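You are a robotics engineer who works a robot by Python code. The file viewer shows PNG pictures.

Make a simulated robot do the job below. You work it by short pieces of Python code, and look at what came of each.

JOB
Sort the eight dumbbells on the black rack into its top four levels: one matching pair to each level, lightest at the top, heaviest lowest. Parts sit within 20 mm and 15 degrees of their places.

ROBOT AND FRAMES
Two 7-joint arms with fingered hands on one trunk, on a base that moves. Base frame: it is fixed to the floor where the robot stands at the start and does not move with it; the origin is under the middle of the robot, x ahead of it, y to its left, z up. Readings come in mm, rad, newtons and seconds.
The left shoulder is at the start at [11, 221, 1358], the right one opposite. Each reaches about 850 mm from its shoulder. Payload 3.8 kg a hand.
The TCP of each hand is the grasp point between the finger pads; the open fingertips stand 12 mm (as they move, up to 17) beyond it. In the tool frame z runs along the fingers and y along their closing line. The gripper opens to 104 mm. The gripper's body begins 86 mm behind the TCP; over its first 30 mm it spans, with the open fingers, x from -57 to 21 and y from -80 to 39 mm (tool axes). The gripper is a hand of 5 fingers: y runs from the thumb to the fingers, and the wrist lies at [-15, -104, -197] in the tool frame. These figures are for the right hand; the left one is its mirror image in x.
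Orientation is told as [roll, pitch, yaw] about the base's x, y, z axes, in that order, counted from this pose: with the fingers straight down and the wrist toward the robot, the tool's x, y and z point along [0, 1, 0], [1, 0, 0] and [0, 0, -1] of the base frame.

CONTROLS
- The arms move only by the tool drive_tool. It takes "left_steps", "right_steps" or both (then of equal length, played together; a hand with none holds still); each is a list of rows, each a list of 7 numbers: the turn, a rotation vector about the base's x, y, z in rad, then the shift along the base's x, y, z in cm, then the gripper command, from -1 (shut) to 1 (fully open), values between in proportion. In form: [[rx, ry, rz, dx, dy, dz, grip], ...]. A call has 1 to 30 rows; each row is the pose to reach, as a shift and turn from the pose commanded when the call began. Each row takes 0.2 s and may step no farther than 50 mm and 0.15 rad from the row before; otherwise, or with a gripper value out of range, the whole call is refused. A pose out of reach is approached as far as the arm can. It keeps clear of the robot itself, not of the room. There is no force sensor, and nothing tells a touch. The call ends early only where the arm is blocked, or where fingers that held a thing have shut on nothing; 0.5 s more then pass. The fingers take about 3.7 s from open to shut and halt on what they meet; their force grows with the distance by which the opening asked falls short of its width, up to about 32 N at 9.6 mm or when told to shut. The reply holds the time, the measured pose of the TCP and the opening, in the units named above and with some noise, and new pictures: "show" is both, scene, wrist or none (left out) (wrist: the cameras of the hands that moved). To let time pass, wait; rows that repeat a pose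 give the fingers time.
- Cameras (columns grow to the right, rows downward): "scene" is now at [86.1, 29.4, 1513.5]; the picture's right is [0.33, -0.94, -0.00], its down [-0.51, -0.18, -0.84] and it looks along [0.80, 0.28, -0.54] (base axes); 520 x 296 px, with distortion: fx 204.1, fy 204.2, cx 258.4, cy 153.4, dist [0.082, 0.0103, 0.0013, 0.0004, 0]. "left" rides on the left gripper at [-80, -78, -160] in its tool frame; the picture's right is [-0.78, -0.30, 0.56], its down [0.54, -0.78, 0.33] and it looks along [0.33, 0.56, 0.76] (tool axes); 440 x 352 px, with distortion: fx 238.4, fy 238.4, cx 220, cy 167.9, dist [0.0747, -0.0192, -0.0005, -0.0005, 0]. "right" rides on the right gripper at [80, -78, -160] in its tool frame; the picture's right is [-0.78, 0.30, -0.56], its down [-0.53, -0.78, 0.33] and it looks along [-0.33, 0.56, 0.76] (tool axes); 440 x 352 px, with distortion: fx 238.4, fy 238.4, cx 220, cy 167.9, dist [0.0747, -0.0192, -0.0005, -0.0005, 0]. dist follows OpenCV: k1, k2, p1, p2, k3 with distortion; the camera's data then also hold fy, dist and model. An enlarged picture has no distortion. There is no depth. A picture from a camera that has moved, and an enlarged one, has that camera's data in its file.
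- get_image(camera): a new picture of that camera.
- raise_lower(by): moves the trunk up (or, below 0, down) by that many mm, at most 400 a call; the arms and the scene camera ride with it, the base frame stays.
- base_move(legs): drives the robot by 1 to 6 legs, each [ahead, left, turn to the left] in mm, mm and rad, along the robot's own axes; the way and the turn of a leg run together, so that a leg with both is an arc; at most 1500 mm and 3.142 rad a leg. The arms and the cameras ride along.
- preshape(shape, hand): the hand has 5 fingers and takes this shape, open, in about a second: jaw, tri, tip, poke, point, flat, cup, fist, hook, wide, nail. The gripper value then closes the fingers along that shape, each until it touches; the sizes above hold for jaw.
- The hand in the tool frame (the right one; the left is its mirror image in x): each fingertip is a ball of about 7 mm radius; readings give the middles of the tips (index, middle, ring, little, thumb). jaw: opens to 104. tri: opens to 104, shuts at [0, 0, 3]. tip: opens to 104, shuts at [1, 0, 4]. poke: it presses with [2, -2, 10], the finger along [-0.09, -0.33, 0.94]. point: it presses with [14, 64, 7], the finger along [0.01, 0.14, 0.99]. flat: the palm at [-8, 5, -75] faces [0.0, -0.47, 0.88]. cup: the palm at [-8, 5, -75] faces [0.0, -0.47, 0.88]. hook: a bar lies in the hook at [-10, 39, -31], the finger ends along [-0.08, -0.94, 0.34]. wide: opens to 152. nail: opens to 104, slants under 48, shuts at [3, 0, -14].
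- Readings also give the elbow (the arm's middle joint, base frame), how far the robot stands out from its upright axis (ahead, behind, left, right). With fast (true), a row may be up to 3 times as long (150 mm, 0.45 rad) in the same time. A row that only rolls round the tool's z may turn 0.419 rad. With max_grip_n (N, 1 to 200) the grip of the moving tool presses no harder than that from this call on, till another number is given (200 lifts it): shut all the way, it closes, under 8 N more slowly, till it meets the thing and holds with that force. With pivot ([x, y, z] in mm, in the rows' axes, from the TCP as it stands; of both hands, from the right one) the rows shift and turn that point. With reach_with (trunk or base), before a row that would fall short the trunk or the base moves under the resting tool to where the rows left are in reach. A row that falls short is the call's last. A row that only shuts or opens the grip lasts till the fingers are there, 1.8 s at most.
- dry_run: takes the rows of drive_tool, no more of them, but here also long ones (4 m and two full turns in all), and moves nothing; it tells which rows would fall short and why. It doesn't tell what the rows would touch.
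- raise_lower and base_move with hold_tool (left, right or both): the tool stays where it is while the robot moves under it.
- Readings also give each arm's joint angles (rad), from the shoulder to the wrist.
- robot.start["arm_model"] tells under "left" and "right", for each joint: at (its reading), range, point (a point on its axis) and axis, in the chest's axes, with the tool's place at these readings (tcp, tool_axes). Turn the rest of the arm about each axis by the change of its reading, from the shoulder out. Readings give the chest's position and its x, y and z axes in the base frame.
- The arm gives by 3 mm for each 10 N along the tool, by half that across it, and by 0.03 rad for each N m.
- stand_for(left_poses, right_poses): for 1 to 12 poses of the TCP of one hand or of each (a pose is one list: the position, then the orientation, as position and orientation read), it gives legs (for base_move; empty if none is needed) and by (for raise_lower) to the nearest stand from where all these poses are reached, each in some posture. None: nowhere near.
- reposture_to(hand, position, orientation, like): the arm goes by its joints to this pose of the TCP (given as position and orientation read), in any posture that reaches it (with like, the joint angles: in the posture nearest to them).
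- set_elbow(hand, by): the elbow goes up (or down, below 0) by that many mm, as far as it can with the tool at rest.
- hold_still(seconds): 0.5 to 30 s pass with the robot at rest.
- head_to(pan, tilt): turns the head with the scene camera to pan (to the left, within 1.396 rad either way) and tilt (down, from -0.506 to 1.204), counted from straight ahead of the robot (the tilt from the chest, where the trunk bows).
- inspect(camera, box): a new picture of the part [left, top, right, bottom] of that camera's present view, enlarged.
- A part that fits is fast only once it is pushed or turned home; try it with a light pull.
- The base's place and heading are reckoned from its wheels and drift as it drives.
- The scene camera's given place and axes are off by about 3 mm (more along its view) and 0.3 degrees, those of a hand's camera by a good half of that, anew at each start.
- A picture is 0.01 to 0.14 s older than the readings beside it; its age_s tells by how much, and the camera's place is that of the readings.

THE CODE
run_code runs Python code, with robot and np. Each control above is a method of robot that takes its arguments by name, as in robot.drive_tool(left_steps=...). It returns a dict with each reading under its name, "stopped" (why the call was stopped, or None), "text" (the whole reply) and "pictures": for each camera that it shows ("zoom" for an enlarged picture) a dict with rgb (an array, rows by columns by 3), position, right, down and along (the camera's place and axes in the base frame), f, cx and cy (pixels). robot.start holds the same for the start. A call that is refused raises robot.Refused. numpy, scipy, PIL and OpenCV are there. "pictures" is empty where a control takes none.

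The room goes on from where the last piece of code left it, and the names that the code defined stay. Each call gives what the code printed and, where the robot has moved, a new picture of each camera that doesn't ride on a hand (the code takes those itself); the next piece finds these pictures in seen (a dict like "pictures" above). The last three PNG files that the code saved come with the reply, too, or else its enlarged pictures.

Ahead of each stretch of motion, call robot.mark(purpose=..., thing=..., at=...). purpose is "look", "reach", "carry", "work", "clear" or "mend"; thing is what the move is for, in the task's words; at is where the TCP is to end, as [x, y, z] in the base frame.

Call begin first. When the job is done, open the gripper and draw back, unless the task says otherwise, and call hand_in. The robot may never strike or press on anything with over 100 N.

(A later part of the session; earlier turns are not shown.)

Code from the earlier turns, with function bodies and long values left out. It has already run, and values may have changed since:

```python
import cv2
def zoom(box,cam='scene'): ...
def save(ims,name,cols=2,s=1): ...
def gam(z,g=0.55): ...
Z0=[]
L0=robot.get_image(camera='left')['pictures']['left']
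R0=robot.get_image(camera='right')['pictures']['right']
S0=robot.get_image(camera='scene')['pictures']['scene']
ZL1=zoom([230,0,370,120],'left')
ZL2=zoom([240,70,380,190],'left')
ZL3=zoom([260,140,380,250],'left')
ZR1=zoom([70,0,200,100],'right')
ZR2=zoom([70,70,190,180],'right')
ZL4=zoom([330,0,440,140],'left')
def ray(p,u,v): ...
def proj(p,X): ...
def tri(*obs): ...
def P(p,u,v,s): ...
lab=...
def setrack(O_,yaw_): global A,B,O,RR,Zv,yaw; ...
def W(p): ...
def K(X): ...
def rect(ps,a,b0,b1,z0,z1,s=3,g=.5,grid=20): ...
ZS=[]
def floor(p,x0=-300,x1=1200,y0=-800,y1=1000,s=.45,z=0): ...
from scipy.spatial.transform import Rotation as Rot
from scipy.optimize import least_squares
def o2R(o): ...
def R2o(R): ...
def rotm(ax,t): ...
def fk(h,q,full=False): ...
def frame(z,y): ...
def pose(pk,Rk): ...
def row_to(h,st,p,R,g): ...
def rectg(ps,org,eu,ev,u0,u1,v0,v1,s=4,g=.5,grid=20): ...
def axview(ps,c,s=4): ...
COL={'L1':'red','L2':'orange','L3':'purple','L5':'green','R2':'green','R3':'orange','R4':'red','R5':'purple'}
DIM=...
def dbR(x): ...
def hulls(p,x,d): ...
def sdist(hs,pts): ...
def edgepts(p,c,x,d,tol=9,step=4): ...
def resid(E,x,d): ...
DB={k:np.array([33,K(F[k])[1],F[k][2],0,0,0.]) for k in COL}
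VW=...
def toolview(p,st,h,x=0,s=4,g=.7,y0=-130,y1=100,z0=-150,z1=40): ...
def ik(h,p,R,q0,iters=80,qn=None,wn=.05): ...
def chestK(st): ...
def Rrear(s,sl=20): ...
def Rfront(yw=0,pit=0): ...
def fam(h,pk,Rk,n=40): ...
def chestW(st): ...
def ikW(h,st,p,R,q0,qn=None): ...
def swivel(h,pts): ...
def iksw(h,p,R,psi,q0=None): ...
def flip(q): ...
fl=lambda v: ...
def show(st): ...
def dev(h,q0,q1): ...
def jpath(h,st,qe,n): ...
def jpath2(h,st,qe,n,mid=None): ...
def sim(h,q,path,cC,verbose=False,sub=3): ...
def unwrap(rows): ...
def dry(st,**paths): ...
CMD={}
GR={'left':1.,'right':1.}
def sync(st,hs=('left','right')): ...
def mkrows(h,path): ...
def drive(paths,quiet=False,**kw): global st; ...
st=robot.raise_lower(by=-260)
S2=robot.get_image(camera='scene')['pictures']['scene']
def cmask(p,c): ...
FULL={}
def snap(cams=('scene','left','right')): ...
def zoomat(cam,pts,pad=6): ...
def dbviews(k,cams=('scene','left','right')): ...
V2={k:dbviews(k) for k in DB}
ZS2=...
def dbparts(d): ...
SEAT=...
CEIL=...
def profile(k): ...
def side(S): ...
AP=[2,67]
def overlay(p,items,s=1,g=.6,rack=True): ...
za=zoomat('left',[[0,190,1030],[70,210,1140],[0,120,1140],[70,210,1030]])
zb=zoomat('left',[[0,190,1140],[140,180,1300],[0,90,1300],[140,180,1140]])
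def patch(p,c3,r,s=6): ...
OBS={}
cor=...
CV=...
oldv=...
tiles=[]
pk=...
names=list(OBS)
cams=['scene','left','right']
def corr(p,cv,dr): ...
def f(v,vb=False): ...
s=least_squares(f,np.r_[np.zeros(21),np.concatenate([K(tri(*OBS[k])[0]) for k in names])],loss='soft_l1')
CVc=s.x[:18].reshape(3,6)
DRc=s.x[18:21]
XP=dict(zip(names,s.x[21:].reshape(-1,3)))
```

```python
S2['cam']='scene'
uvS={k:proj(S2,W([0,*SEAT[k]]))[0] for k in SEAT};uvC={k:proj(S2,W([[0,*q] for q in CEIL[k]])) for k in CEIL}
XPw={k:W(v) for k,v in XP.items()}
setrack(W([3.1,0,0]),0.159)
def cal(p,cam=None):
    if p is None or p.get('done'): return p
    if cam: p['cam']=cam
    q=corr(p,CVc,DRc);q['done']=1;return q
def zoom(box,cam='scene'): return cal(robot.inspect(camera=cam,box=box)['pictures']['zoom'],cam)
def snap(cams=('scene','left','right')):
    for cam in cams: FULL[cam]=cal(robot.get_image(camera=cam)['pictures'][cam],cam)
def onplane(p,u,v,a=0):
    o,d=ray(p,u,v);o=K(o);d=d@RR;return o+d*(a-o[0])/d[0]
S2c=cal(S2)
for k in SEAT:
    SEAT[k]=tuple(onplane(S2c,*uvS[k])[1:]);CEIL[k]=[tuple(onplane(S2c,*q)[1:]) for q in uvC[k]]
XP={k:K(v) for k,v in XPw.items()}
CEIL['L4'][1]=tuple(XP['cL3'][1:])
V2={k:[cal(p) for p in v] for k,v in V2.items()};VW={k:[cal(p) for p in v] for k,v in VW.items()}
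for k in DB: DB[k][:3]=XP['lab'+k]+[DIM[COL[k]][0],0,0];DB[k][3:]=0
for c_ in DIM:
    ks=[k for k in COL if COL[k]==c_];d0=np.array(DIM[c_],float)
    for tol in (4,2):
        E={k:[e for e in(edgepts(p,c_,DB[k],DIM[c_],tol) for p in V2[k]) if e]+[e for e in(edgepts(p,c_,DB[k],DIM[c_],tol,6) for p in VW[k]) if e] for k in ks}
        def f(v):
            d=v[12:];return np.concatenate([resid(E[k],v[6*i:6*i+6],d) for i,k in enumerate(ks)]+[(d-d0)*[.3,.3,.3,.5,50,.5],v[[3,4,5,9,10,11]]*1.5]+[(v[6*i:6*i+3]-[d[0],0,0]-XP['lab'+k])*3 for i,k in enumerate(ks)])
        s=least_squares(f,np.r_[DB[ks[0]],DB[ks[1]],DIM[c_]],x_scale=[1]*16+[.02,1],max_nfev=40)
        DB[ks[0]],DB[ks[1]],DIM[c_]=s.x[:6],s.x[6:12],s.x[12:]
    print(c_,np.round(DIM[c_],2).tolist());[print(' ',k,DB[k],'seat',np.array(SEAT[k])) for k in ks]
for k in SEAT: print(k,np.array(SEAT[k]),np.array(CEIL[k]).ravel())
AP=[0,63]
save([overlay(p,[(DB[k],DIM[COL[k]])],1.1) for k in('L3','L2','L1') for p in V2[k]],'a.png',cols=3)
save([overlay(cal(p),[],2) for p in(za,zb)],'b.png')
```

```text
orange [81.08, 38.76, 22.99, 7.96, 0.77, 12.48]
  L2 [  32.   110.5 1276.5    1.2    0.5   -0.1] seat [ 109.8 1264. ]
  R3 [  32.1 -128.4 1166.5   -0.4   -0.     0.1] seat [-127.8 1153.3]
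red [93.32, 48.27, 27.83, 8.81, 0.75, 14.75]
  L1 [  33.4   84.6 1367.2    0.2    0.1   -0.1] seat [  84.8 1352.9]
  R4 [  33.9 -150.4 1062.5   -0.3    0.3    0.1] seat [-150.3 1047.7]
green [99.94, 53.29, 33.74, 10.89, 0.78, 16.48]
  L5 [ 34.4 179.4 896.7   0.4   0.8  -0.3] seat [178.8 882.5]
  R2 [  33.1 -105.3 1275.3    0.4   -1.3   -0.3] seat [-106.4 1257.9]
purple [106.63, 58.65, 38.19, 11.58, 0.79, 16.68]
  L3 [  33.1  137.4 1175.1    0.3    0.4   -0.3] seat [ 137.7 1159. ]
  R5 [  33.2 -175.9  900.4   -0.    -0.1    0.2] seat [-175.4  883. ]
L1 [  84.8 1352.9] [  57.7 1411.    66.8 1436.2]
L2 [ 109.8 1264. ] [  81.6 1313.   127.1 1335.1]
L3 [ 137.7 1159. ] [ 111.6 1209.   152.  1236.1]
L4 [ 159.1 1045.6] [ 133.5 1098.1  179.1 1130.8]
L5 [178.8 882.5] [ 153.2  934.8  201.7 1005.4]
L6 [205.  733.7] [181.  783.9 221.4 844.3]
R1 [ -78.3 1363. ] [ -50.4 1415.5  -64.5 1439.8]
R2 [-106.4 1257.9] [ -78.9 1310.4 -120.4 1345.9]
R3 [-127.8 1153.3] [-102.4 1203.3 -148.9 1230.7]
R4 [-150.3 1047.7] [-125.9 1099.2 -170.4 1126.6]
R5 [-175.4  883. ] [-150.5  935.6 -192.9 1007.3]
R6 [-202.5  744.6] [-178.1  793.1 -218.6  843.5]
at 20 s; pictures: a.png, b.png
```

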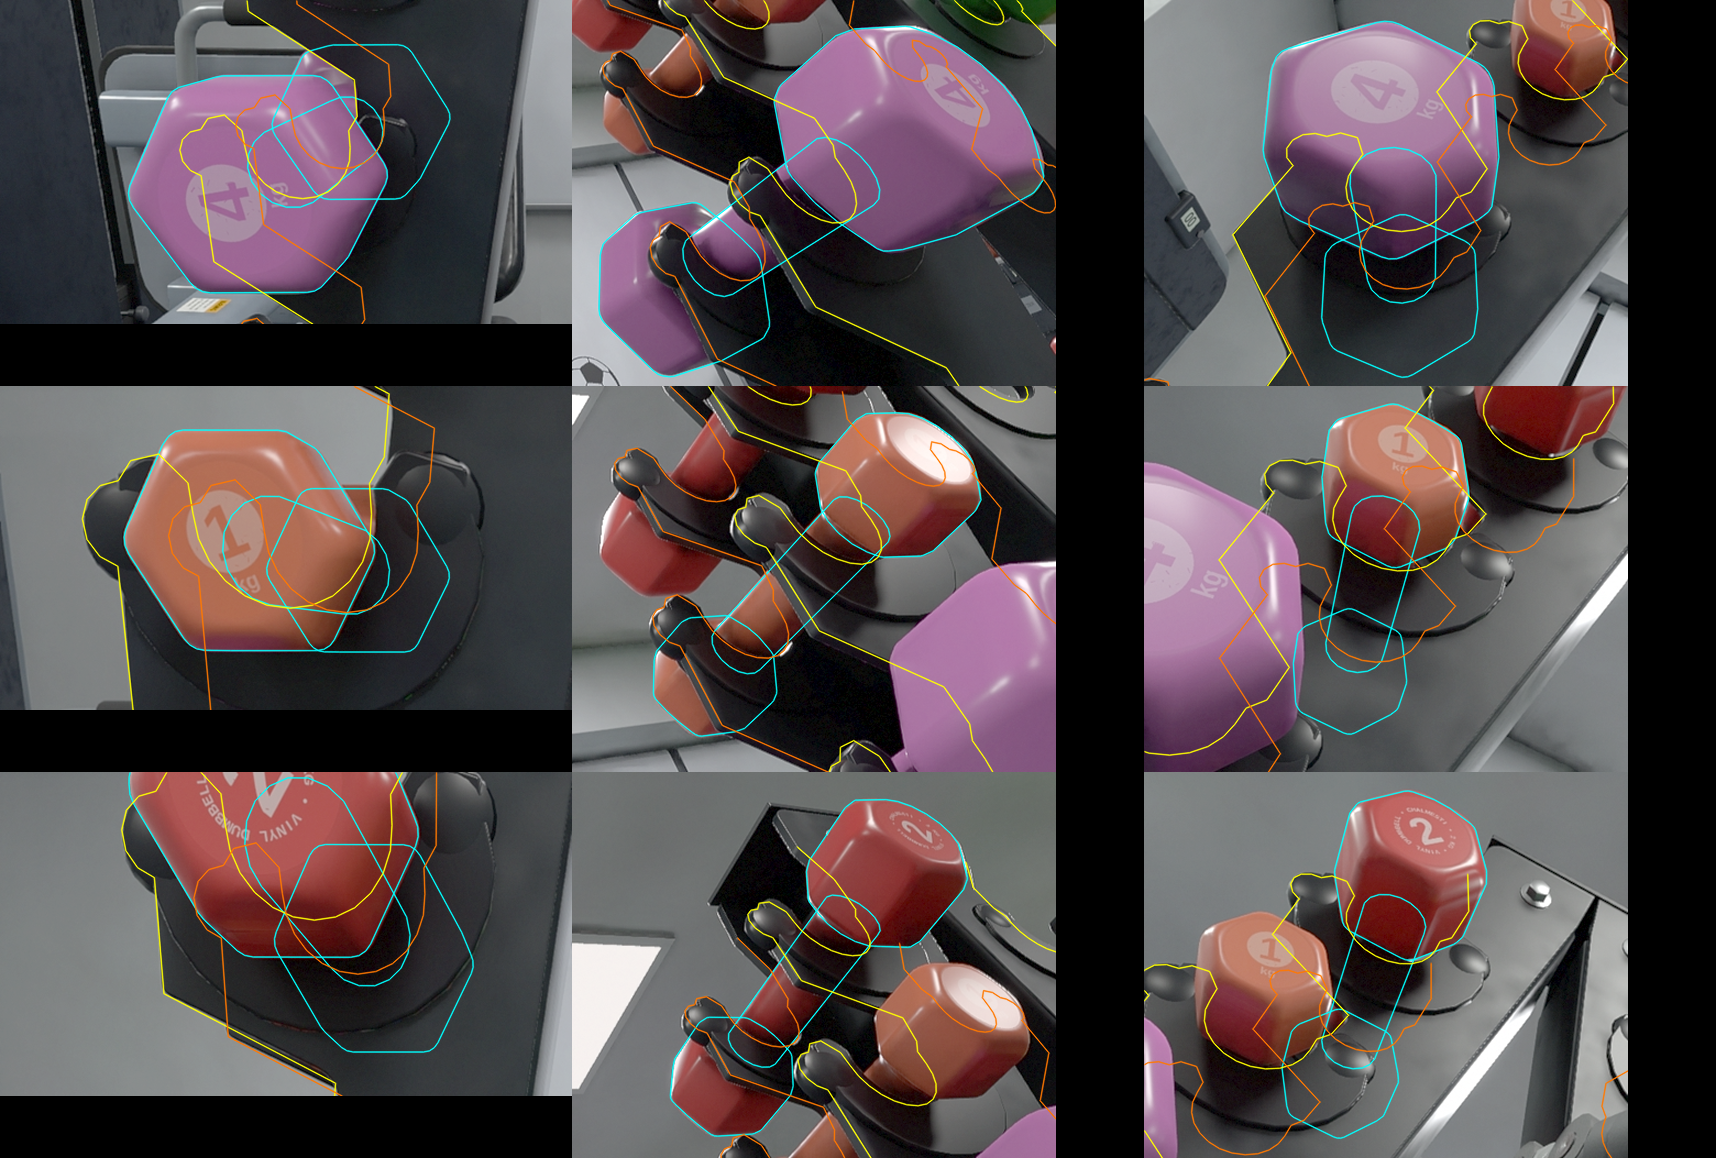

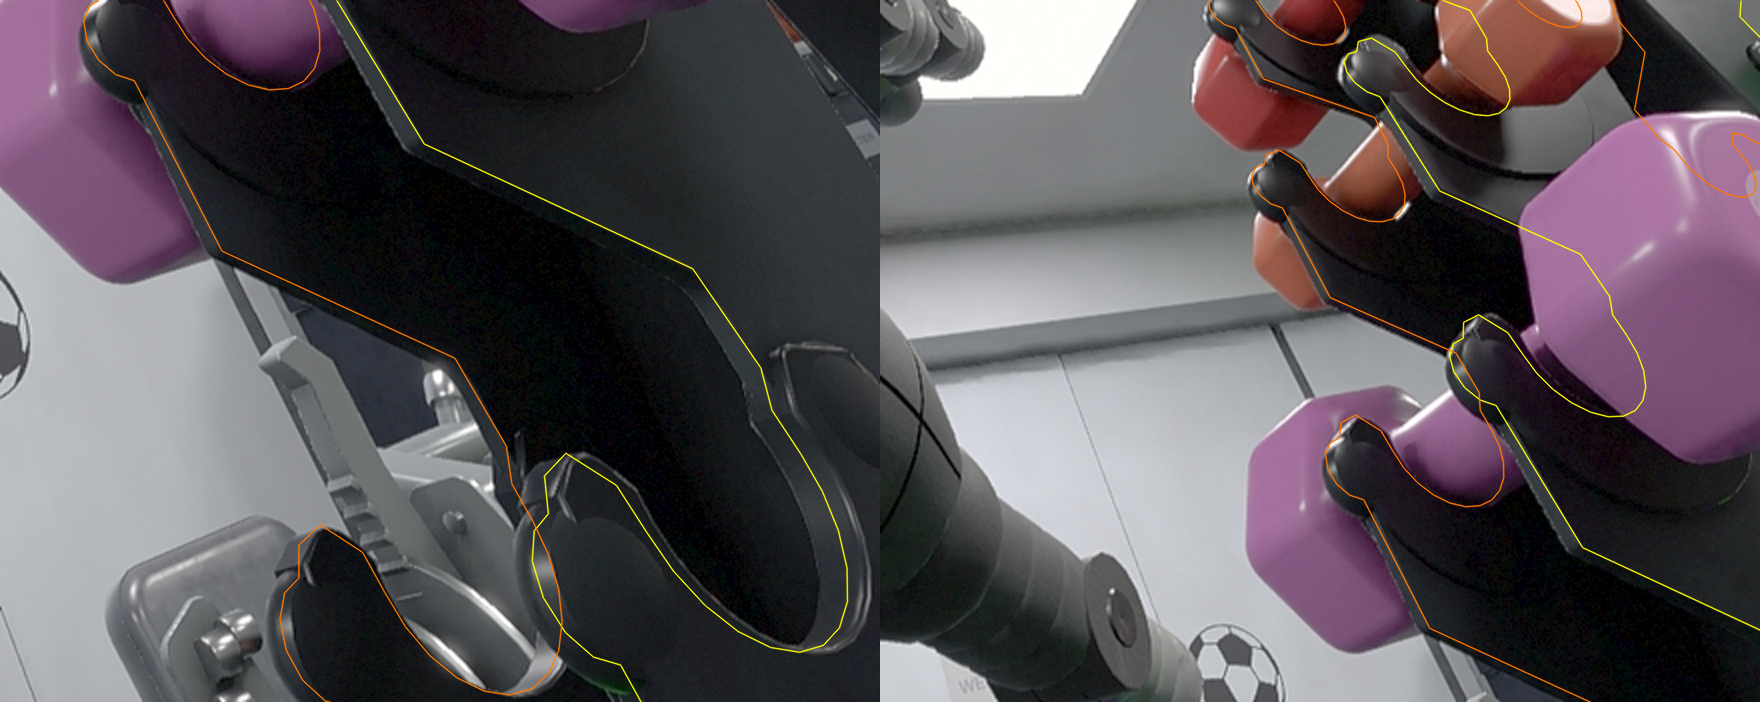

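```python
from scipy.interpolate import PchipInterpolator,CubicSpline
POLY={S:np.vstack([[(s*2,1476),(s*64,1476)],side(S),[(s*250,700),(s*135,700)]]) for S,s in(('L',1),('R',-1))}
def sd2(poly,q):
    a=poly;b=np.roll(poly,-1,0);e=b-a;d=q[:,None]-a
    t=np.clip((d*e).sum(2)/((e*e).sum(1)+1e-9),0,1);dist=np.linalg.norm(d-t[...,None]*e,axis=2).min(1)
    cr=((a[:,1]>q[:,1:])!=(b[:,1]>q[:,1:]))&(d[...,0]<e[:,0]*d[...,1]/(e[:,1]+1e-12))
    return np.where(cr.sum(1)%2,-dist,dist)
def sdrack(X):
    d=np.minimum(sd2(POLY['L'],X[:,1:]),sd2(POLY['R'],X[:,1:]));da=np.abs(X[:,0]-33)-37
    return np.hypot(np.maximum(d,0),np.maximum(da,0))+np.minimum(np.maximum(d,da),0)
_t=np.arange(36)*np.pi/18;DIRS=np.vstack([np.c_[np.full(36,np.sin(e)),np.cos(e)*np.cos(_t),np.cos(e)*np.sin(_t)] for e in np.radians(np.arange(-90,91,15))])
def sddb(X,x,d):
    Xl=(X-x[:3])@dbR(x);pr_=Xl@DIRS.T
    return np.min([(pr_-(q@DIRS.T).max(0)).max(1) for q in dbparts(d)],0)
def handsph(h,op,tips=None):
    t=op/2+7;k=59-t;S=[];N=[]
    m=1 if h=='right' else -1
    T=np.array([[6,t,3],[-11,t,4],[-28,t+1,0],[-43,t,-19+k*.13],[0,-t,2.]]) if tips is None else np.array(tips)*[m,1,1]
    def ch(n,*pts):
        for a,b in zip(pts,pts[1:]):
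            for u in np.linspace(0,1,4): S.append(np.array(a)*(1-u)+np.array(b)*u);N.append(n)
    for n,tp,x0,py,pz in zip(('index','middle','ring','little'),T,(12,-10,-29,-47),(52,65,60,48),(-36,-38,-42,-52)):
        kk=59-tp[1];pip=np.array([(x0+tp[0])/2,py-kk*.4,pz+kk*.1])
        ch(n,[x0,25,-80,11],[*pip,9.5],[*((pip*.4+tp*.6)+[0,2,0]),8],[*tp,7])
    tp=T[4];kk=59+tp[1]
    ch('thumb',[0,-22,-85,16],[0,-30+kk*.1,-62,19],[0,-42+kk*.3,-42,12],[0,-53+kk*.65,-21,9.5],[*tp,7.5])
    for x in(4,-18,-40): ch('palm',[x,20,-85,17],[x,-40,-118,18])
    ch('wrist',[-15,-50,-126,32],[-15,-75,-159,40],[-15,-104,-197,45])
    ch('cam',[84,-84,-169,24],[10,-75,-155,8])
    S=np.array(S,float);S[:,0]*=m
    return S,np.array(N)
def clear(h,pk,Rk,op,skip=(),tips=None):
    S,N=handsph(h,op,tips);X=S[:,:3]@Rk.T+pk;best=(1e9,)
    for nm,d in [('rack',sdrack(X))]+[(k,sddb(X,DB[k],DIM[COL[k]])) for k in DB if k not in skip and np.linalg.norm(DB[k][:3]-pk)<420]:
        d=d-S[:,3];i=d.argmin()
        if d[i]<best[0]: best=(round(float(d[i]),1),str(N[i]),nm)
    return best
def handhand(l,r):
    Sl,_=handsph('left',l[2]);Sr,_=handsph('right',r[2]);Xl=Sl[:,:3]@l[1].T+l[0];Xr=Sr[:,:3]@r[1].T+r[0]
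    return round(float((np.linalg.norm(Xl[:,None]-Xr,axis=2)-Sl[:,3:]-Sr[:,3]).min()))
g_of=lambda op:float(np.clip(2*op/103.8-1,-1,1));op_of=lambda g:(g+1)/2*103.8
def cur(h): return (K(CMD[h][0]),RR.T@CMD[h][1],op_of(GR[h]))
def spline(h,keys,start=None):
    # keys: (row, pos, R, opening) in the rack frame
    keys=[(0,*(start or cur(h)))]+keys;t=[k[0] for k in keys];Ra=keys[0][2]
    Y=np.array([np.r_[k[1],Rot.from_matrix(k[2]@Ra.T).as_rotvec(),k[3]] for k in keys])
    y=PchipInterpolator([-1]+t+[t[-1]+1],np.vstack([Y[0],Y,Y[-1]]))(np.arange(1,t[-1]+1))
    return [(v[:3],Rot.from_rotvec(v[3:6]).as_matrix()@Ra,v[6]) for v in y]
def toW(P_): return [(W(p),RR@R,g_of(o)) for p,R,o in P_]
def check(paths,skip=(),every=1,hold=None,dryrun=True):
    n=len(next(iter(paths.values())))
    sm={h:sim(h,st[h+'_joint angles'],[w[:2] for w in toW(P_)],chestW(st)) for h,P_ in paths.items()}
    mn={h:(1e9,) for h in paths}
    for i in range(n):
        s=''
        for h,P_ in paths.items():
            cl=clear(h,*P_[i],skip=skip,tips=st[h+'_fingertips'] if hold and h in hold else None);mn[h]=min(mn[h],cl+(i+1,))
            s+=f" {h[0]} {np.round(P_[i][0]).astype(int).tolist()} {cl} q{np.round(sm[h][i][0],1).tolist()} sw{sm[h][i][2]:.0f}{' FAIL' if sm[h][i][1]>.004 else ''}"
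        if i%every==every-1 or i==n-1: print(i+1,s,'hh',handhand(*[paths[h][i] if h in paths else cur(h) for h in('left','right')]))
    for h,P_ in paths.items():
        Q=[cur(h)]+P_;print(h,'min',mn[h],'max step',round(max(np.linalg.norm(b[0]-a[0]) for a,b in zip(Q,Q[1:]))),round(max(Rot.from_matrix(b[1]@a[1].T).magnitude() for a,b in zip(Q,Q[1:])),3))
    if dryrun:
        k=int(np.ceil(n/30));print(' | '.join(l for l in robot.dry_run(**{h+'_steps':mkrows(h,toW(P_[::-1][::k][::-1])) for h,P_ in paths.items()})['text'].split('\n') if 'fingertips' not in l))
def go(paths,**kw): return drive({h:toW(P_) for h,P_ in paths.items()},**kw)
V=lambda *a:np.array(a,float)
x=DB['L3'][:3]
paths={'left':spline('left',[(9,x+V(62,70,0),Rrear(1,21),96),(15,x+V(70,1,0),Rrear(1,20),94)]),
       'right':spline('right',[(9,x+V(-135,3,0),Rfront(8),96),(15,x+V(-80,8,0),Rfront(8),94)])}
check(paths)
```

```text
1  l [-57, 338, 1179] (140.8, 'thumb', 'rack') q[0.5, 1.3, -0.1, 1.6, 0.4, 0.9, 1.3] sw63 r [-124, 6, 1112] (93.8, 'index', 'L3') q[0.7, 0.5, -1.0, 2.4, -1.2, -0.9, 1.3] sw49 hh 319
2  l [-43, 329, 1179] (128.4, 'thumb', 'rack') q[0.6, 1.2, -0.2, 1.6, 0.3, 0.9, 1.4] sw60 r [-123, 18, 1118] (82.7, 'index', 'L3') q[0.7, 0.4, -1.0, 2.4, -1.2, -0.9, 1.3] sw48 hh 300
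3  l [-23, 315, 1178] (111.7, 'thumb', 'rack') q[0.8, 1.1, -0.3, 1.5, 0.2, 0.9, 1.4] sw56 r [-121, 36, 1127] (69.0, 'index', 'L3') q[0.8, 0.4, -1.0, 2.3, -1.2, -1.0, 1.2] sw47 hh 273
4  l [1, 298, 1178] (95.0, 'thumb', 'rack') q[1.0, 1.0, -0.4, 1.4, 0.1, 0.9, 1.5] sw53 r [-119, 58, 1137] (54.6, 'index', 'L3') q[0.8, 0.3, -1.0, 2.3, -1.2, -1.0, 1.2] sw46 hh 245
5  l [27, 279, 1177] (78.6, 'thumb', 'rack') q[1.1, 0.9, -0.5, 1.3, 0.1, 1.0, 1.5] sw50 r [-116, 80, 1148] (42.8, 'index', 'L3') q[0.9, 0.2, -1.0, 2.2, -1.2, -1.0, 1.1] sw45 hh 220
6  l [51, 259, 1176] (63.1, 'thumb', 'rack') q[1.2, 0.8, -0.6, 1.1, -0.0, 1.0, 1.5] sw48 r [-113, 102, 1158] (34.9, 'index', 'L3') q[0.9, 0.1, -1.1, 2.1, -1.2, -1.0, 1.1] sw45 hh 202
7  l [72, 240, 1176] (50.2, 'thumb', 'rack') q[1.3, 0.7, -0.6, 1.0, -0.0, 1.1, 1.5] sw46 r [-110, 121, 1167] (31.4, 'middle', 'L3') q[0.9, -0.0, -1.1, 2.1, -1.2, -1.1, 1.1] sw45 hh 192
8  l [88, 222, 1175] (39.0, 'thumb', 'rack') q[1.4, 0.6, -0.7, 0.9, -0.1, 1.1, 1.5] sw45 r [-106, 134, 1173] (28.4, 'middle', 'L3') q[1.0, -0.1, -1.1, 2.0, -1.2, -1.1, 1.1] sw45 hh 186
9  l [95, 207, 1175] (30.9, 'thumb', 'rack') q[1.4, 0.6, -0.7, 0.8, -0.1, 1.1, 1.5] sw45 r [-102, 140, 1175] (26.7, 'middle', 'L3') q[1.0, -0.1, -1.1, 2.0, -1.2, -1.1, 1.1] sw45 hh 173
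10  l [97, 193, 1175] (24.9, 'thumb', 'rack') q[1.4, 0.6, -0.7, 0.8, -0.1, 1.1, 1.5] sw45 r [-95, 142, 1175] (21.6, 'middle', 'L3') q[1.0, -0.1, -1.1, 1.9, -1.2, -1.1, 1.1] sw45 hh 158
11  l [99, 178, 1175] (15.7, 'index', 'L3') q[1.4, 0.6, -0.7, 0.8, -0.1, 1.1, 1.5] sw45 r [-84, 143, 1175] (14.3, 'middle', 'L3') q[1.0, -0.1, -1.1, 1.9, -1.2, -1.0, 1.1] sw45 hh 140
12  l [101, 163, 1175] (9.0, 'thumb', 'L3') q[1.4, 0.5, -0.7, 0.8, -0.1, 1.1, 1.5] sw45 r [-71, 144, 1175] (9.3, 'middle', 'L3') q[1.0, -0.1, -1.0, 1.9, -1.2, -1.0, 1.1] sw45 hh 123
13  l [102, 151, 1175] (5.3, 'thumb', 'L3') q[1.4, 0.5, -0.7, 0.8, -0.1, 1.1, 1.5] sw45 r [-59, 145, 1175] (7.5, 'thumb', 'L3') q[1.0, -0.1, -1.0, 1.8, -1.2, -1.0, 1.2] sw45 hh 109
14  l [103, 142, 1175] (2.4, 'thumb', 'L3') q[1.4, 0.5, -0.7, 0.9, -0.1, 1.0, 1.5] sw45 r [-50, 145, 1175] (4.9, 'thumb', 'L3') q[1.0, -0.1, -1.0, 1.8, -1.2, -1.0, 1.2] sw45 hh 99
15  l [103, 138, 1175] (0.6, 'thumb', 'L3') q[1.4, 0.5, -0.7, 0.9, -0.1, 1.0, 1.5] sw45 r [-47, 145, 1175] (3.1, 'thumb', 'L3') q[1.0, -0.1, -1.0, 1.8, -1.2, -1.0, 1.2] sw45 hh 95
left min (0.6, 'thumb', 'L3', 15) max step 32 0.038
right min (3.1, 'thumb', 'L3', 15) max step 25 0.019
every row is in reach
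at 20 s; pictures: scene
```

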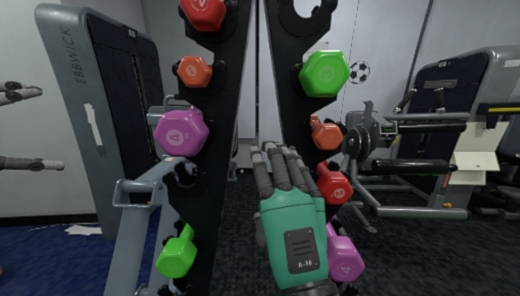

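```python
def meas(h): return (K(st[h+'_position']),RR.T@o2R(st[h+'_orientation']),st[h+'_opening'])
def ovhand(im,p,h,s=1,parts=('thumb','index','middle','ring','little')):
    pk,Rk,op=meas(h);S,N=handsph(h,op,st[h+'_fingertips']);X=W(S[:,:3]@Rk.T+pk)
    for uv,x,r,n in zip(proj(p,X),X,S[:,3],N):
        d=(x-p['position'])@p['along']
        if n in parts and d>20: cv2.circle(im,tuple(int(v) for v in uv*s),int(r*p['f']/d*s),(255,0,0),1)
    return im
pk_,Rk,op=meas('left')
z1=zoomat('scene',[pk_+Rk@V(0,80,20),pk_+Rk@V(0,-80,20),pk_+Rk@V(0,-80,-90)])
zs=[zoom(b,'left') for b in([110,180,290,330],[90,100,240,220])]
save([ovhand(overlay(z1,[],1.7,rack=False),z1,'left',1.7),ovhand(overlay(zs[0],[],1.7,rack=False),zs[0],'left',1.7,('thumb',))],'a.png')
save([toolview(z1,st,'left',0),toolview(zs,st,'left',0)],'b.png')
```

```text
at 20 s; pictures: a.png, b.png
```

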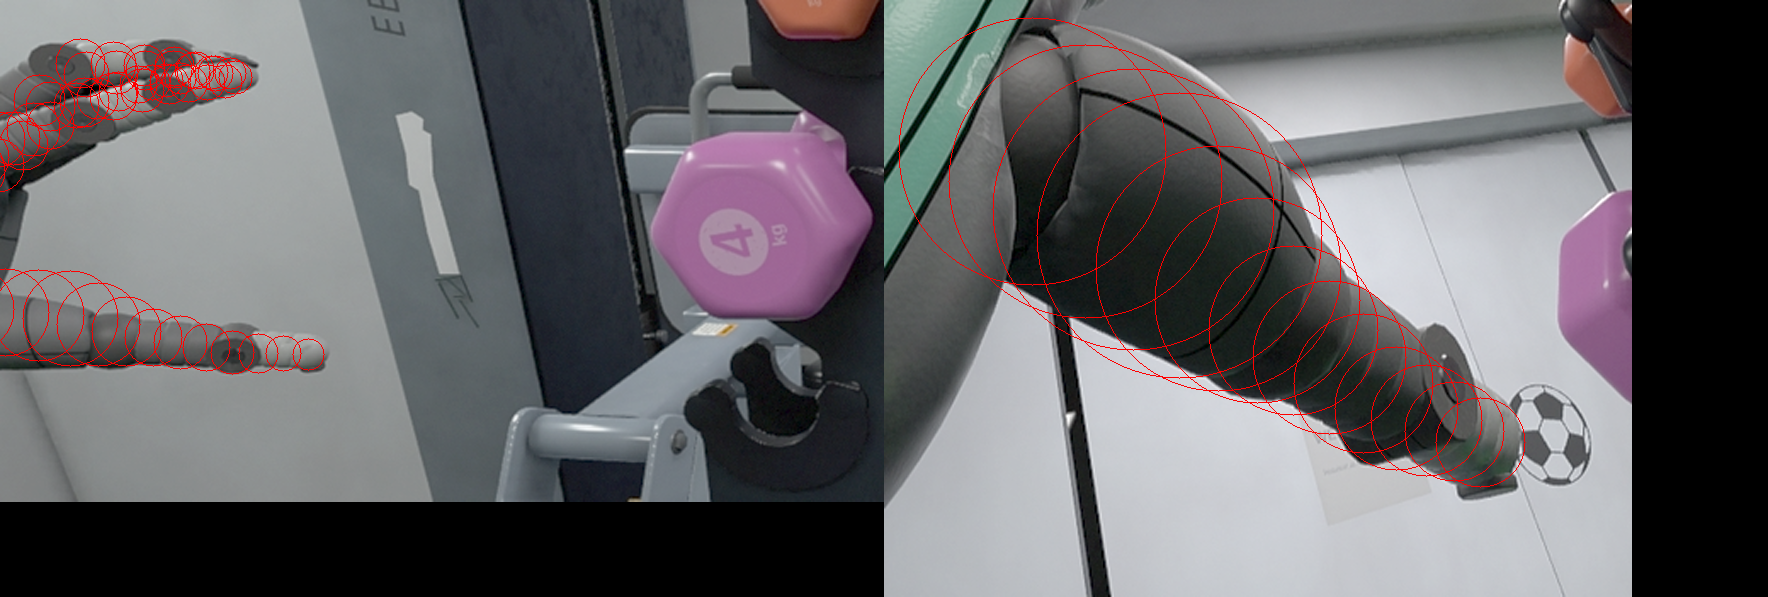

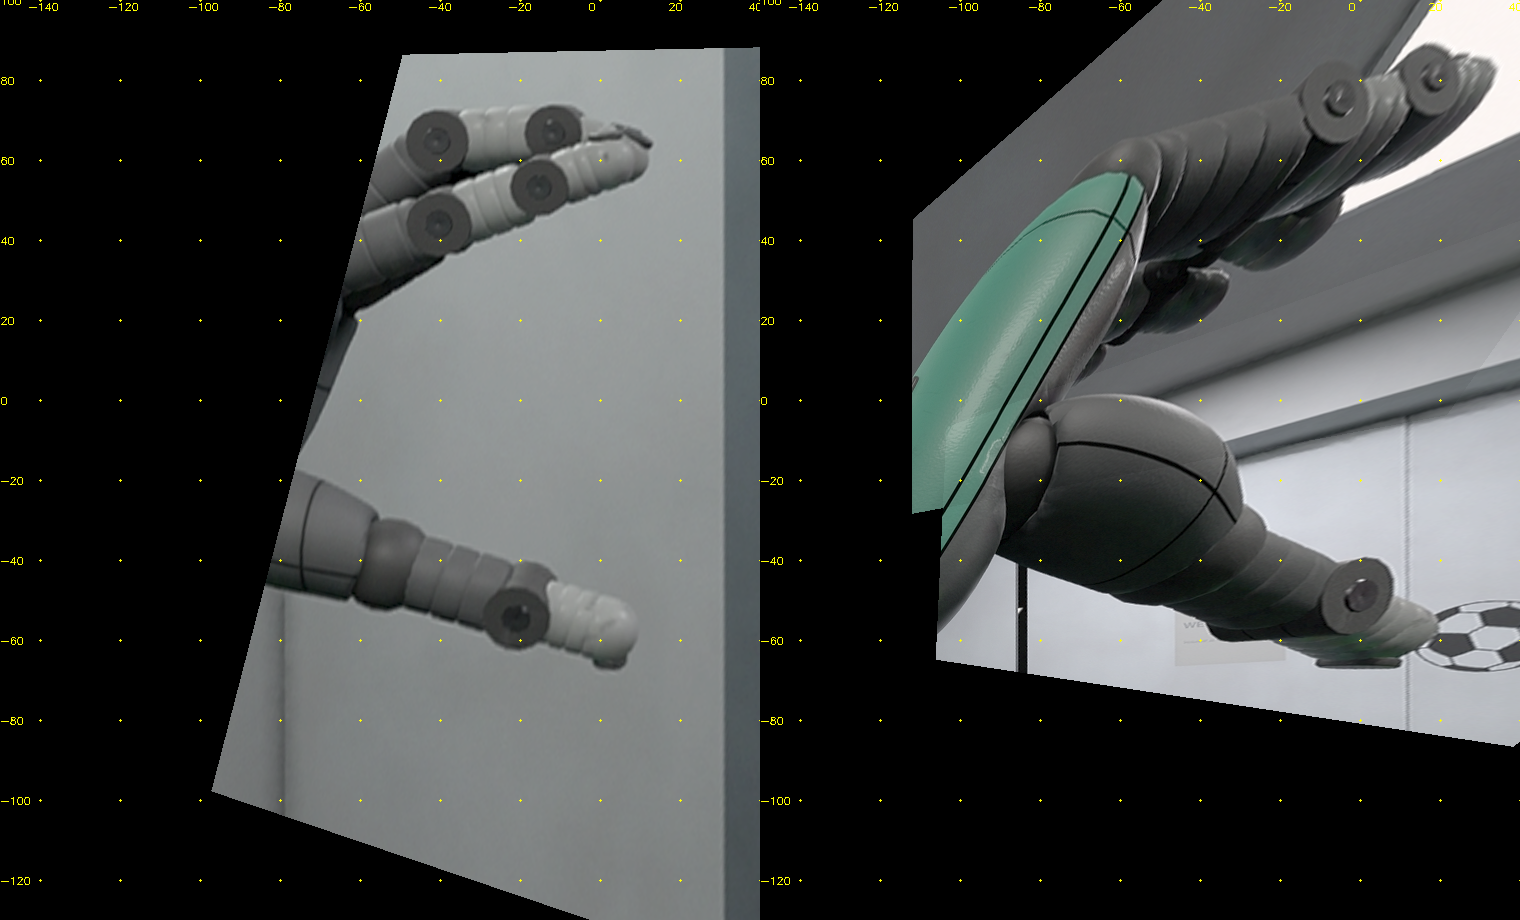

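```python
def handsph(h,op,tips=None):
    t=op/2+7;k=59-t;S=[];N=[]
    m=1 if h=='right' else -1
    T=np.array([[6,t,3],[-11,t,4],[-28,t+1,0],[-43,t,-19+k*.13],[0,-t,2.]]) if tips is None else np.array(tips)*[m,1,1]
    def ch(n,*pts):
        for a,b in zip(pts,pts[1:]):
            for u in np.linspace(0,1,4): S.append(np.array(a)*(1-u)+np.array(b)*u);N.append(n)
    for n,tp,x0,py,pz in zip(('index','middle','ring','little'),T,(12,-10,-29,-47),(45,64,55,42),(-40,-42,-44,-54)):
        kk=59-tp[1];pip=np.array([(x0+tp[0])/2,py-kk*.35,pz+kk*.1])
        ch(n,[x0,22,-80,11],[*pip,9],[*((pip*.4+tp*.6)+[0,2,0]),8],[*tp,7])
    tp=T[4];kk=59+tp[1]
    ch('thumb',[3,-29,-85,16],[3,-34+kk*.15,-72,15],[2,-41+kk*.3,-53,11],[0,-52+kk*.7,-20,9],[*tp,7.5])
    for x in(4,-18,-40): ch('palm',[x,20,-85,17],[x,-40,-118,18])
    ch('wrist',[-15,-50,-126,32],[-15,-75,-159,40],[-15,-104,-197,45])
    ch('cam',[84,-84,-169,24],[10,-75,-155,8])
    S=np.array(S,float);S[:,0]*=m
    return S,np.array(N)
paths={'left':spline('left',[(9,x+V(62,70,0),Rrear(1,21),103.8),(15,x+V(70,2,0),Rrear(1,20),103.8)]),
       'right':spline('right',[(9,x+V(-135,3,0),Rfront(8),103.8),(15,x+V(-80,7,0),Rfront(8),103.8)])}
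check(paths,every=5)
robot.mark(purpose='reach',thing='4 kg dumbbell on the left, level 3',at=fl(W(paths['right'][-1][0])))
go(paths)
def look(k=None,x=None,name='a.png',s=1.3,ov=True):
    snap();x=DB[k] if x is None else x
    pts=x[:3]+V([-115,-65,-70],[-115,65,70],[115,-65,70],[115,65,-70],[-115,65,-70],[-115,-65,70],[115,65,70],[115,-65,-70])
    vs=[zoomat('scene',pts) or FULL['scene'],FULL['left'],FULL['right']]
    save([overlay(p,[(x,DIM[COL[k]])] if ov else [],s,rack=False) for p in vs],name,cols=3)
look('L3')
```

```text
5  l [27, 279, 1177] (77.4, 'thumb', 'rack') q[1.1, 0.9, -0.5, 1.3, 0.1, 1.0, 1.5] sw50 r [-116, 81, 1148] (43.2, 'index', 'L3') q[0.9, 0.2, -1.0, 2.2, -1.2, -1.0, 1.1] sw45 hh 219
10  l [97, 193, 1175] (26.2, 'thumb', 'rack') q[1.4, 0.6, -0.7, 0.8, -0.1, 1.1, 1.5] sw45 r [-95, 142, 1175] (24.6, 'middle', 'L3') q[1.0, -0.1, -1.1, 1.9, -1.2, -1.1, 1.1] sw45 hh 158
15  l [103, 139, 1175] (4.5, 'thumb', 'L3') q[1.4, 0.5, -0.7, 0.9, -0.1, 1.0, 1.5] sw45 r [-47, 144, 1175] (6.3, 'thumb', 'L3') q[1.0, -0.1, -1.0, 1.8, -1.2, -1.0, 1.2] sw45 hh 96
left min (4.5, 'thumb', 'L3', 15) max step 32 0.038
right min (6.3, 'thumb', 'L3', 15) max step 25 0.019
every row is in reach
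t 23.0 stopped None
left [ 103.8  139.6 1172.4] z [0.345, -0.939, -0.002] y [0.004, -0.001, 1.0] open 103.8 q [1.42, 0.5, -0.71, 0.86, -0.1, 1.04, 1.49] el [-274.3  347.9 1009.4]
right [ -45.1  145.5 1174.7] z [0.99, 0.141, -0.005] y [0.006, -0.006, 1.0] open 103.8 q [1.18, -0.0, -1.11, 1.8, -1.09, -1.12, 1.27] el [-283.6 -190.6  928.5]
 err left [ 0.7  0.2 -2.7] mrad [1.1 3.6 2.7]
 err right [ 1.8  1.1 -0.4] mrad [6.2 6.2 1.4]
at 23 s; pictures: scene
```

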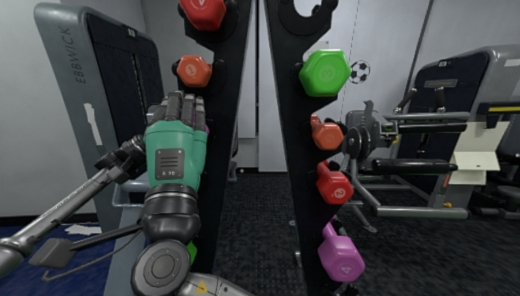

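```python
def look(k=None,x=None,name='a.png',s=2,ov=True):
    snap();x=DB[k] if x is None else x
    save([overlay(p,[(x,DIM[COL[k]])] if ov else [],s,rack=False) for p in (FULL['left'],FULL['right'])],name,cols=2)
look('L3')
```

```text
at 23 s; pictures: a.png
```

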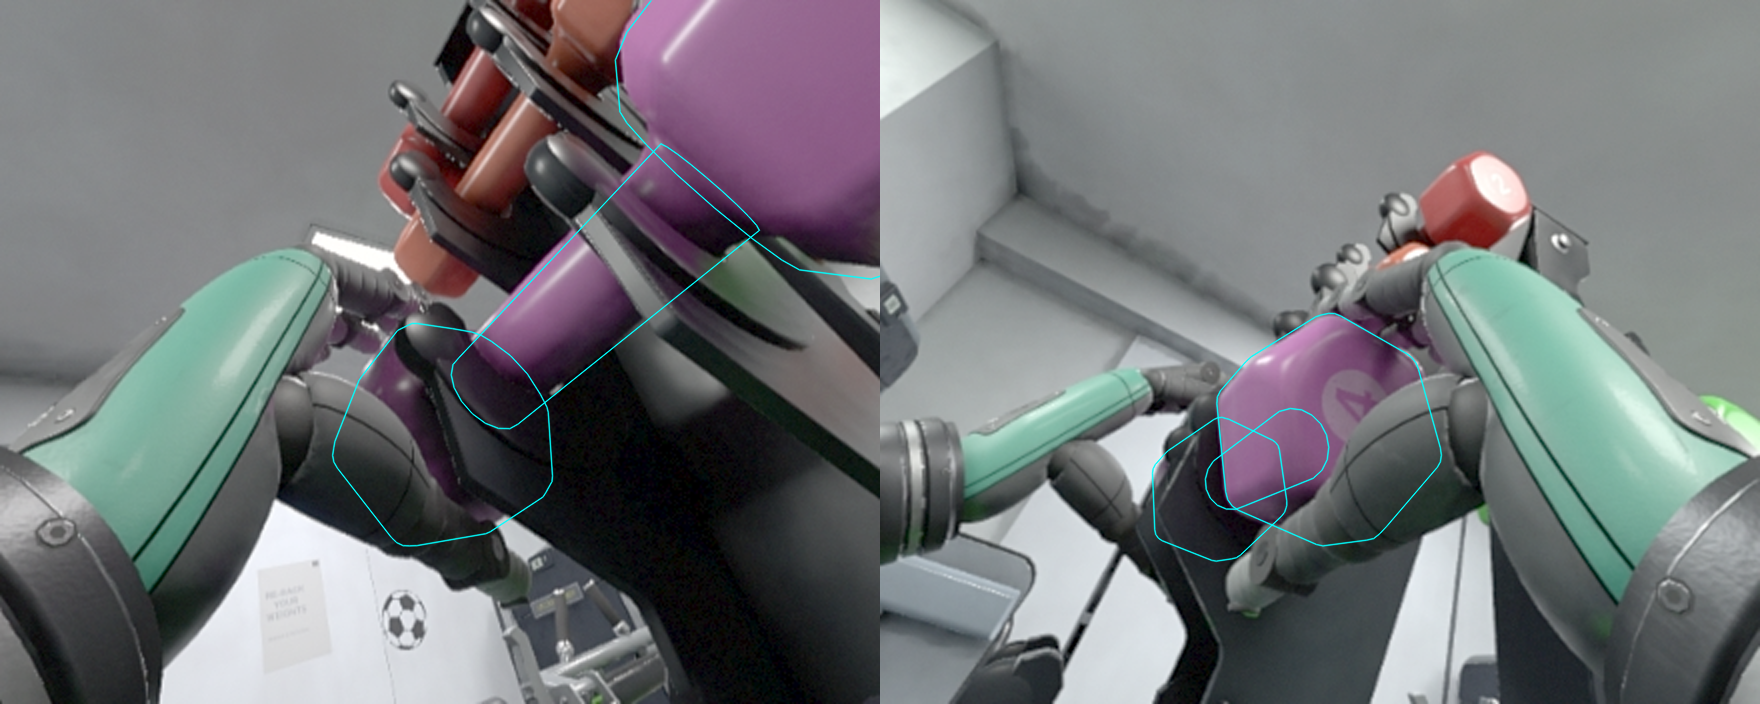

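```python
def grip(hs,op,n=1,**kw):
    go({h:[(*cur(h)[:2],op)]*n for h in hs},**kw)
    for h in hs: print(h,st[h+'_fingertips'])
grip(('left','right'),0)
look('L3');print(st['text'][:200])
```

```text
t 25.6 stopped None
left [ 103.9  139.9 1172.3] z [0.345, -0.939, -0.003] y [-0.0, -0.003, 1.0] open 65.4 q [1.42, 0.5, -0.71, 0.86, -0.1, 1.04, 1.49] el [-273.2  346.  1008.1]
right [ -45.3  145.4 1174.2] z [0.99, 0.144, -0.006] y [0.006, -0.003, 1.0] open 68.2 q [1.18, -0.0, -1.11, 1.8, -1.09, -1.12, 1.26] el [-283.6 -190.6  928.5]
 err left [ 0.8  0.5 -2.8] mrad [ 2.8 -0.2  2.7]
 err right [ 1.6  1.1 -0.9] mrad [2.9 6.1 4.4]
left [[-5.3, 43.8, 3.8], [10.6, 43.6, 3.5], [28.0, 43.9, -0.3], [42.1, 40.7, -12.1], [-0.3, -41.9, 3.3]]
right [[6.8, 44.4, 4.3], [-11.6, 43.6, 4.2], [-27.2, 44.2, 0.5], [-43.1, 40.2, -12.3], [-0.1, -41.9, 3.0]]
time: 25.6
left_position: [780.5, 303.0, 1172.3]
left_orientation: [0.411, -1.568, -1.471]
left_opening: 65.4
left_shape: jaw
left_fingertips: [[-5.3, 43.8, 3.8], [10.6, 43.6, 3.5], [28.0, 43.9, -0.3]
at 26 s; pictures: scene, a.png
```

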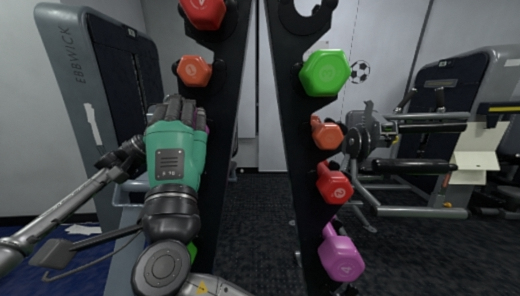

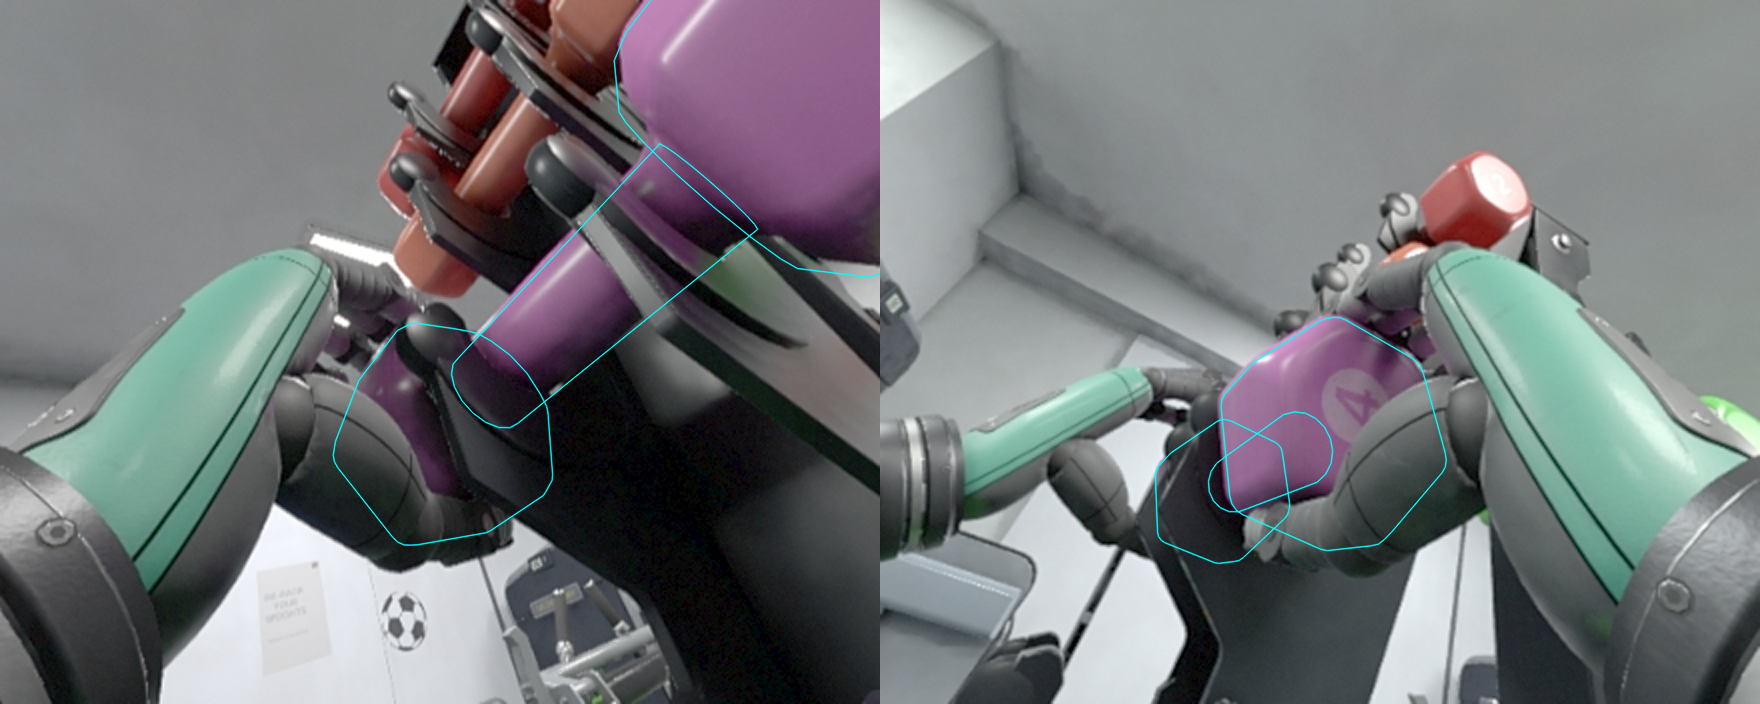

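```python
def hexsup(d,ang,roll=0):
    q=dbparts(d)[2][:,1:];return (q@np.array([np.cos(ang-roll),np.sin(ang-roll)])).max(0)
def dbclear(bz,col,skip=(),roll=0):
    bz=np.atleast_2d(bz);d=DIM[col]
    cr=np.minimum(sd2(POLY['L'],bz),sd2(POLY['R'],bz))-d[5]
    ang=np.arange(72)*np.pi/36;N=np.array([np.cos(ang),np.sin(ang)]);cn=np.full(len(bz),99.)
    for k in DB:
        if k not in skip: cn=np.minimum(cn,((bz-DB[k][1:3])@N-hexsup(d,ang,roll)-hexsup(DIM[COL[k]],ang,np.radians(DB[k][5]))).max(1))
    return cr,cn
def slot(k,col,skip=(),vb=True,roll=0,cap=7):
    s=1 if k[0]=='L' else -1;b,z=SEAT[k];rh=DIM[col][5];out=[(b,z+rh),(b,z+rh+8)]
    cen=V(b+s*33,z+22)
    for th in (160,140,120,100,75,45,15):
        rs=np.arange(rh+10,rh+10+(14 if th>110 else 22),.25);q=cen+rs[:,None]*V(s*np.cos(np.radians(th)),np.sin(np.radians(th)))
        cr,cn=dbclear(q,col,skip,roll);i=np.argmax(np.minimum(np.minimum(cr,cn),cap+(0 if th>90 else (90-th)/9)));out.append(tuple(q[i]))
    out=np.array(out)
    if vb: print(k,col,[(*np.round(q,1).tolist(),round(float(a),1),round(float(b_),1)) for q,a,b_ in zip(out,*dbclear(out,col,skip,roll))])
    return out
s3=slot('L3','purple',('L3',));s4=slot('L4','purple',('L3',))
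def fitdb(k,x0=None,cams=('scene','left','right'),tols=(6,3,2),pri=(.3,.3,.3,.6,.6,.6),name='a.png',col=None):
    col=col or COL[k];d=DIM[col];x0=np.array(DB[k] if x0 is None else x0,float);x=x0.copy();snap(cams)
    pts=np.vstack(dbparts(d))@dbR(x).T+x[:3];vs=[]
    for cam in cams:
        p=FULL[cam];dd=W(pts)-p['position'];ok=(dd@p['along'])/np.linalg.norm(dd,axis=1)>.5
        z=zoomat(cam,pts[ok],12) if ok.sum()>5 else None
        if z is not None: vs.append(z)
    for tol in tols:
        E=[e for e in(edgepts(p,col,x,d,tol) for p in vs) if e]
        x=least_squares(lambda v:np.r_[resid(E,v,d),(v-x0)*pri],x,max_nfev=30).x
    if name: save([overlay(p,[(x,d)],1.1) for p in vs],name,cols=3)
    print('fit',k,x,'delta',x-x0);return x
x0=fitdb('L3')
G={h:(cur(h)[0]-DB['L3'][:3],cur(h)[1]) for h in CMD}
def carry(pts,hs=('left','right')): return {h:[(np.array(p)+G[h][0],G[h][1],0) for p in pts] for h in hs}
robot.mark(purpose='carry',thing='4 kg dumbbell to the left cradle of level 4',at=fl(W(V(33,*s4[0])+G['right'][0])))
go(carry([x+V(0,0,dz) for dz in(3,8,13,16)]))
print(st['left_fingertips'],st['right_fingertips'])
x1=fitdb('L3',DB['L3']+[0,0,11,0,0,0],name='b.png')
```

```text
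L3 purple [(137.7, 1175.7, -0.1, 39.6), (137.7, 1183.7, 5.3, 31.6), (137.9, 1193.0, 6.0, 22.3), (143.9, 1203.5, 5.7, 12.6), (153.2, 1211.3, 4.6, 9.7), (164.3, 1217.2, 6.0, 15.1), (180.5, 1217.7, 8.9, 28.8), (199.6, 1210.0, 12.1, 49.2), (216.3, 1193.2, 15.4, 72.0)]
L4 purple [(159.1, 1062.3, -0.1, 93.6), (159.1, 1070.3, 5.3, 99.0), (159.2, 1079.6, 6.0, 99.0), (164.3, 1090.9, 7.0, 99.0), (174.0, 1099.0, 6.0, 99.0), (185.5, 1104.7, 7.1, 99.0), (201.9, 1104.3, 8.9, 99.0), (221.0, 1096.6, 12.1, 99.0), (237.6, 1079.9, 15.4, 99.0)]
fit L3 [  29.4  138.1 1176.3   -0.3    0.2   -2.9] delta [-3.7  0.7  1.2 -0.5 -0.2 -2.6]
t 27.8 stopped None
left [ 105.9  139.5 1187.7] z [0.346, -0.938, -0.006] y [0.004, -0.005, 1.0] open 67.1 q [1.44, 0.52, -0.71, 0.9, -0.1, 1.0, 1.52] el [-271.5  356.6 1011.2]
right [ -43.7  144.5 1189.7] z [0.99, 0.141, -0.01] y [0.01, 0.0, 1.0] open 66.4 q [1.2, -0.02, -1.09, 1.82, -1.05, -1.11, 1.21] el [-285.4 -185.7  928.2]
 err left [ 2.8  0.1 -3.4] mrad [5.4 4.2 3.7]
 err right [ 3.2  0.1 -1.4] mrad [-0.1  9.8  1.4]
[[-6.2, 39.4, 3.3], [10.9, 40.4, 4.2], [28.1, 41.2, 0.3], [42.2, 40.7, -13.2], [-1.3, -45.5, 2.4]] [[5.3, 40.1, 3.8], [-11.2, 40.9, 4.3], [-28.3, 41.0, 0.7], [-43.1, 40.2, -12.3], [1.5, -45.4, 3.1]]
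fit L3 [  32.8  139.9 1187.7    1.8    1.4   -1.8] delta [-0.3  2.5  1.6  1.5  1.  -1.5]
at 28 s; pictures: scene, a.png, b.png
```

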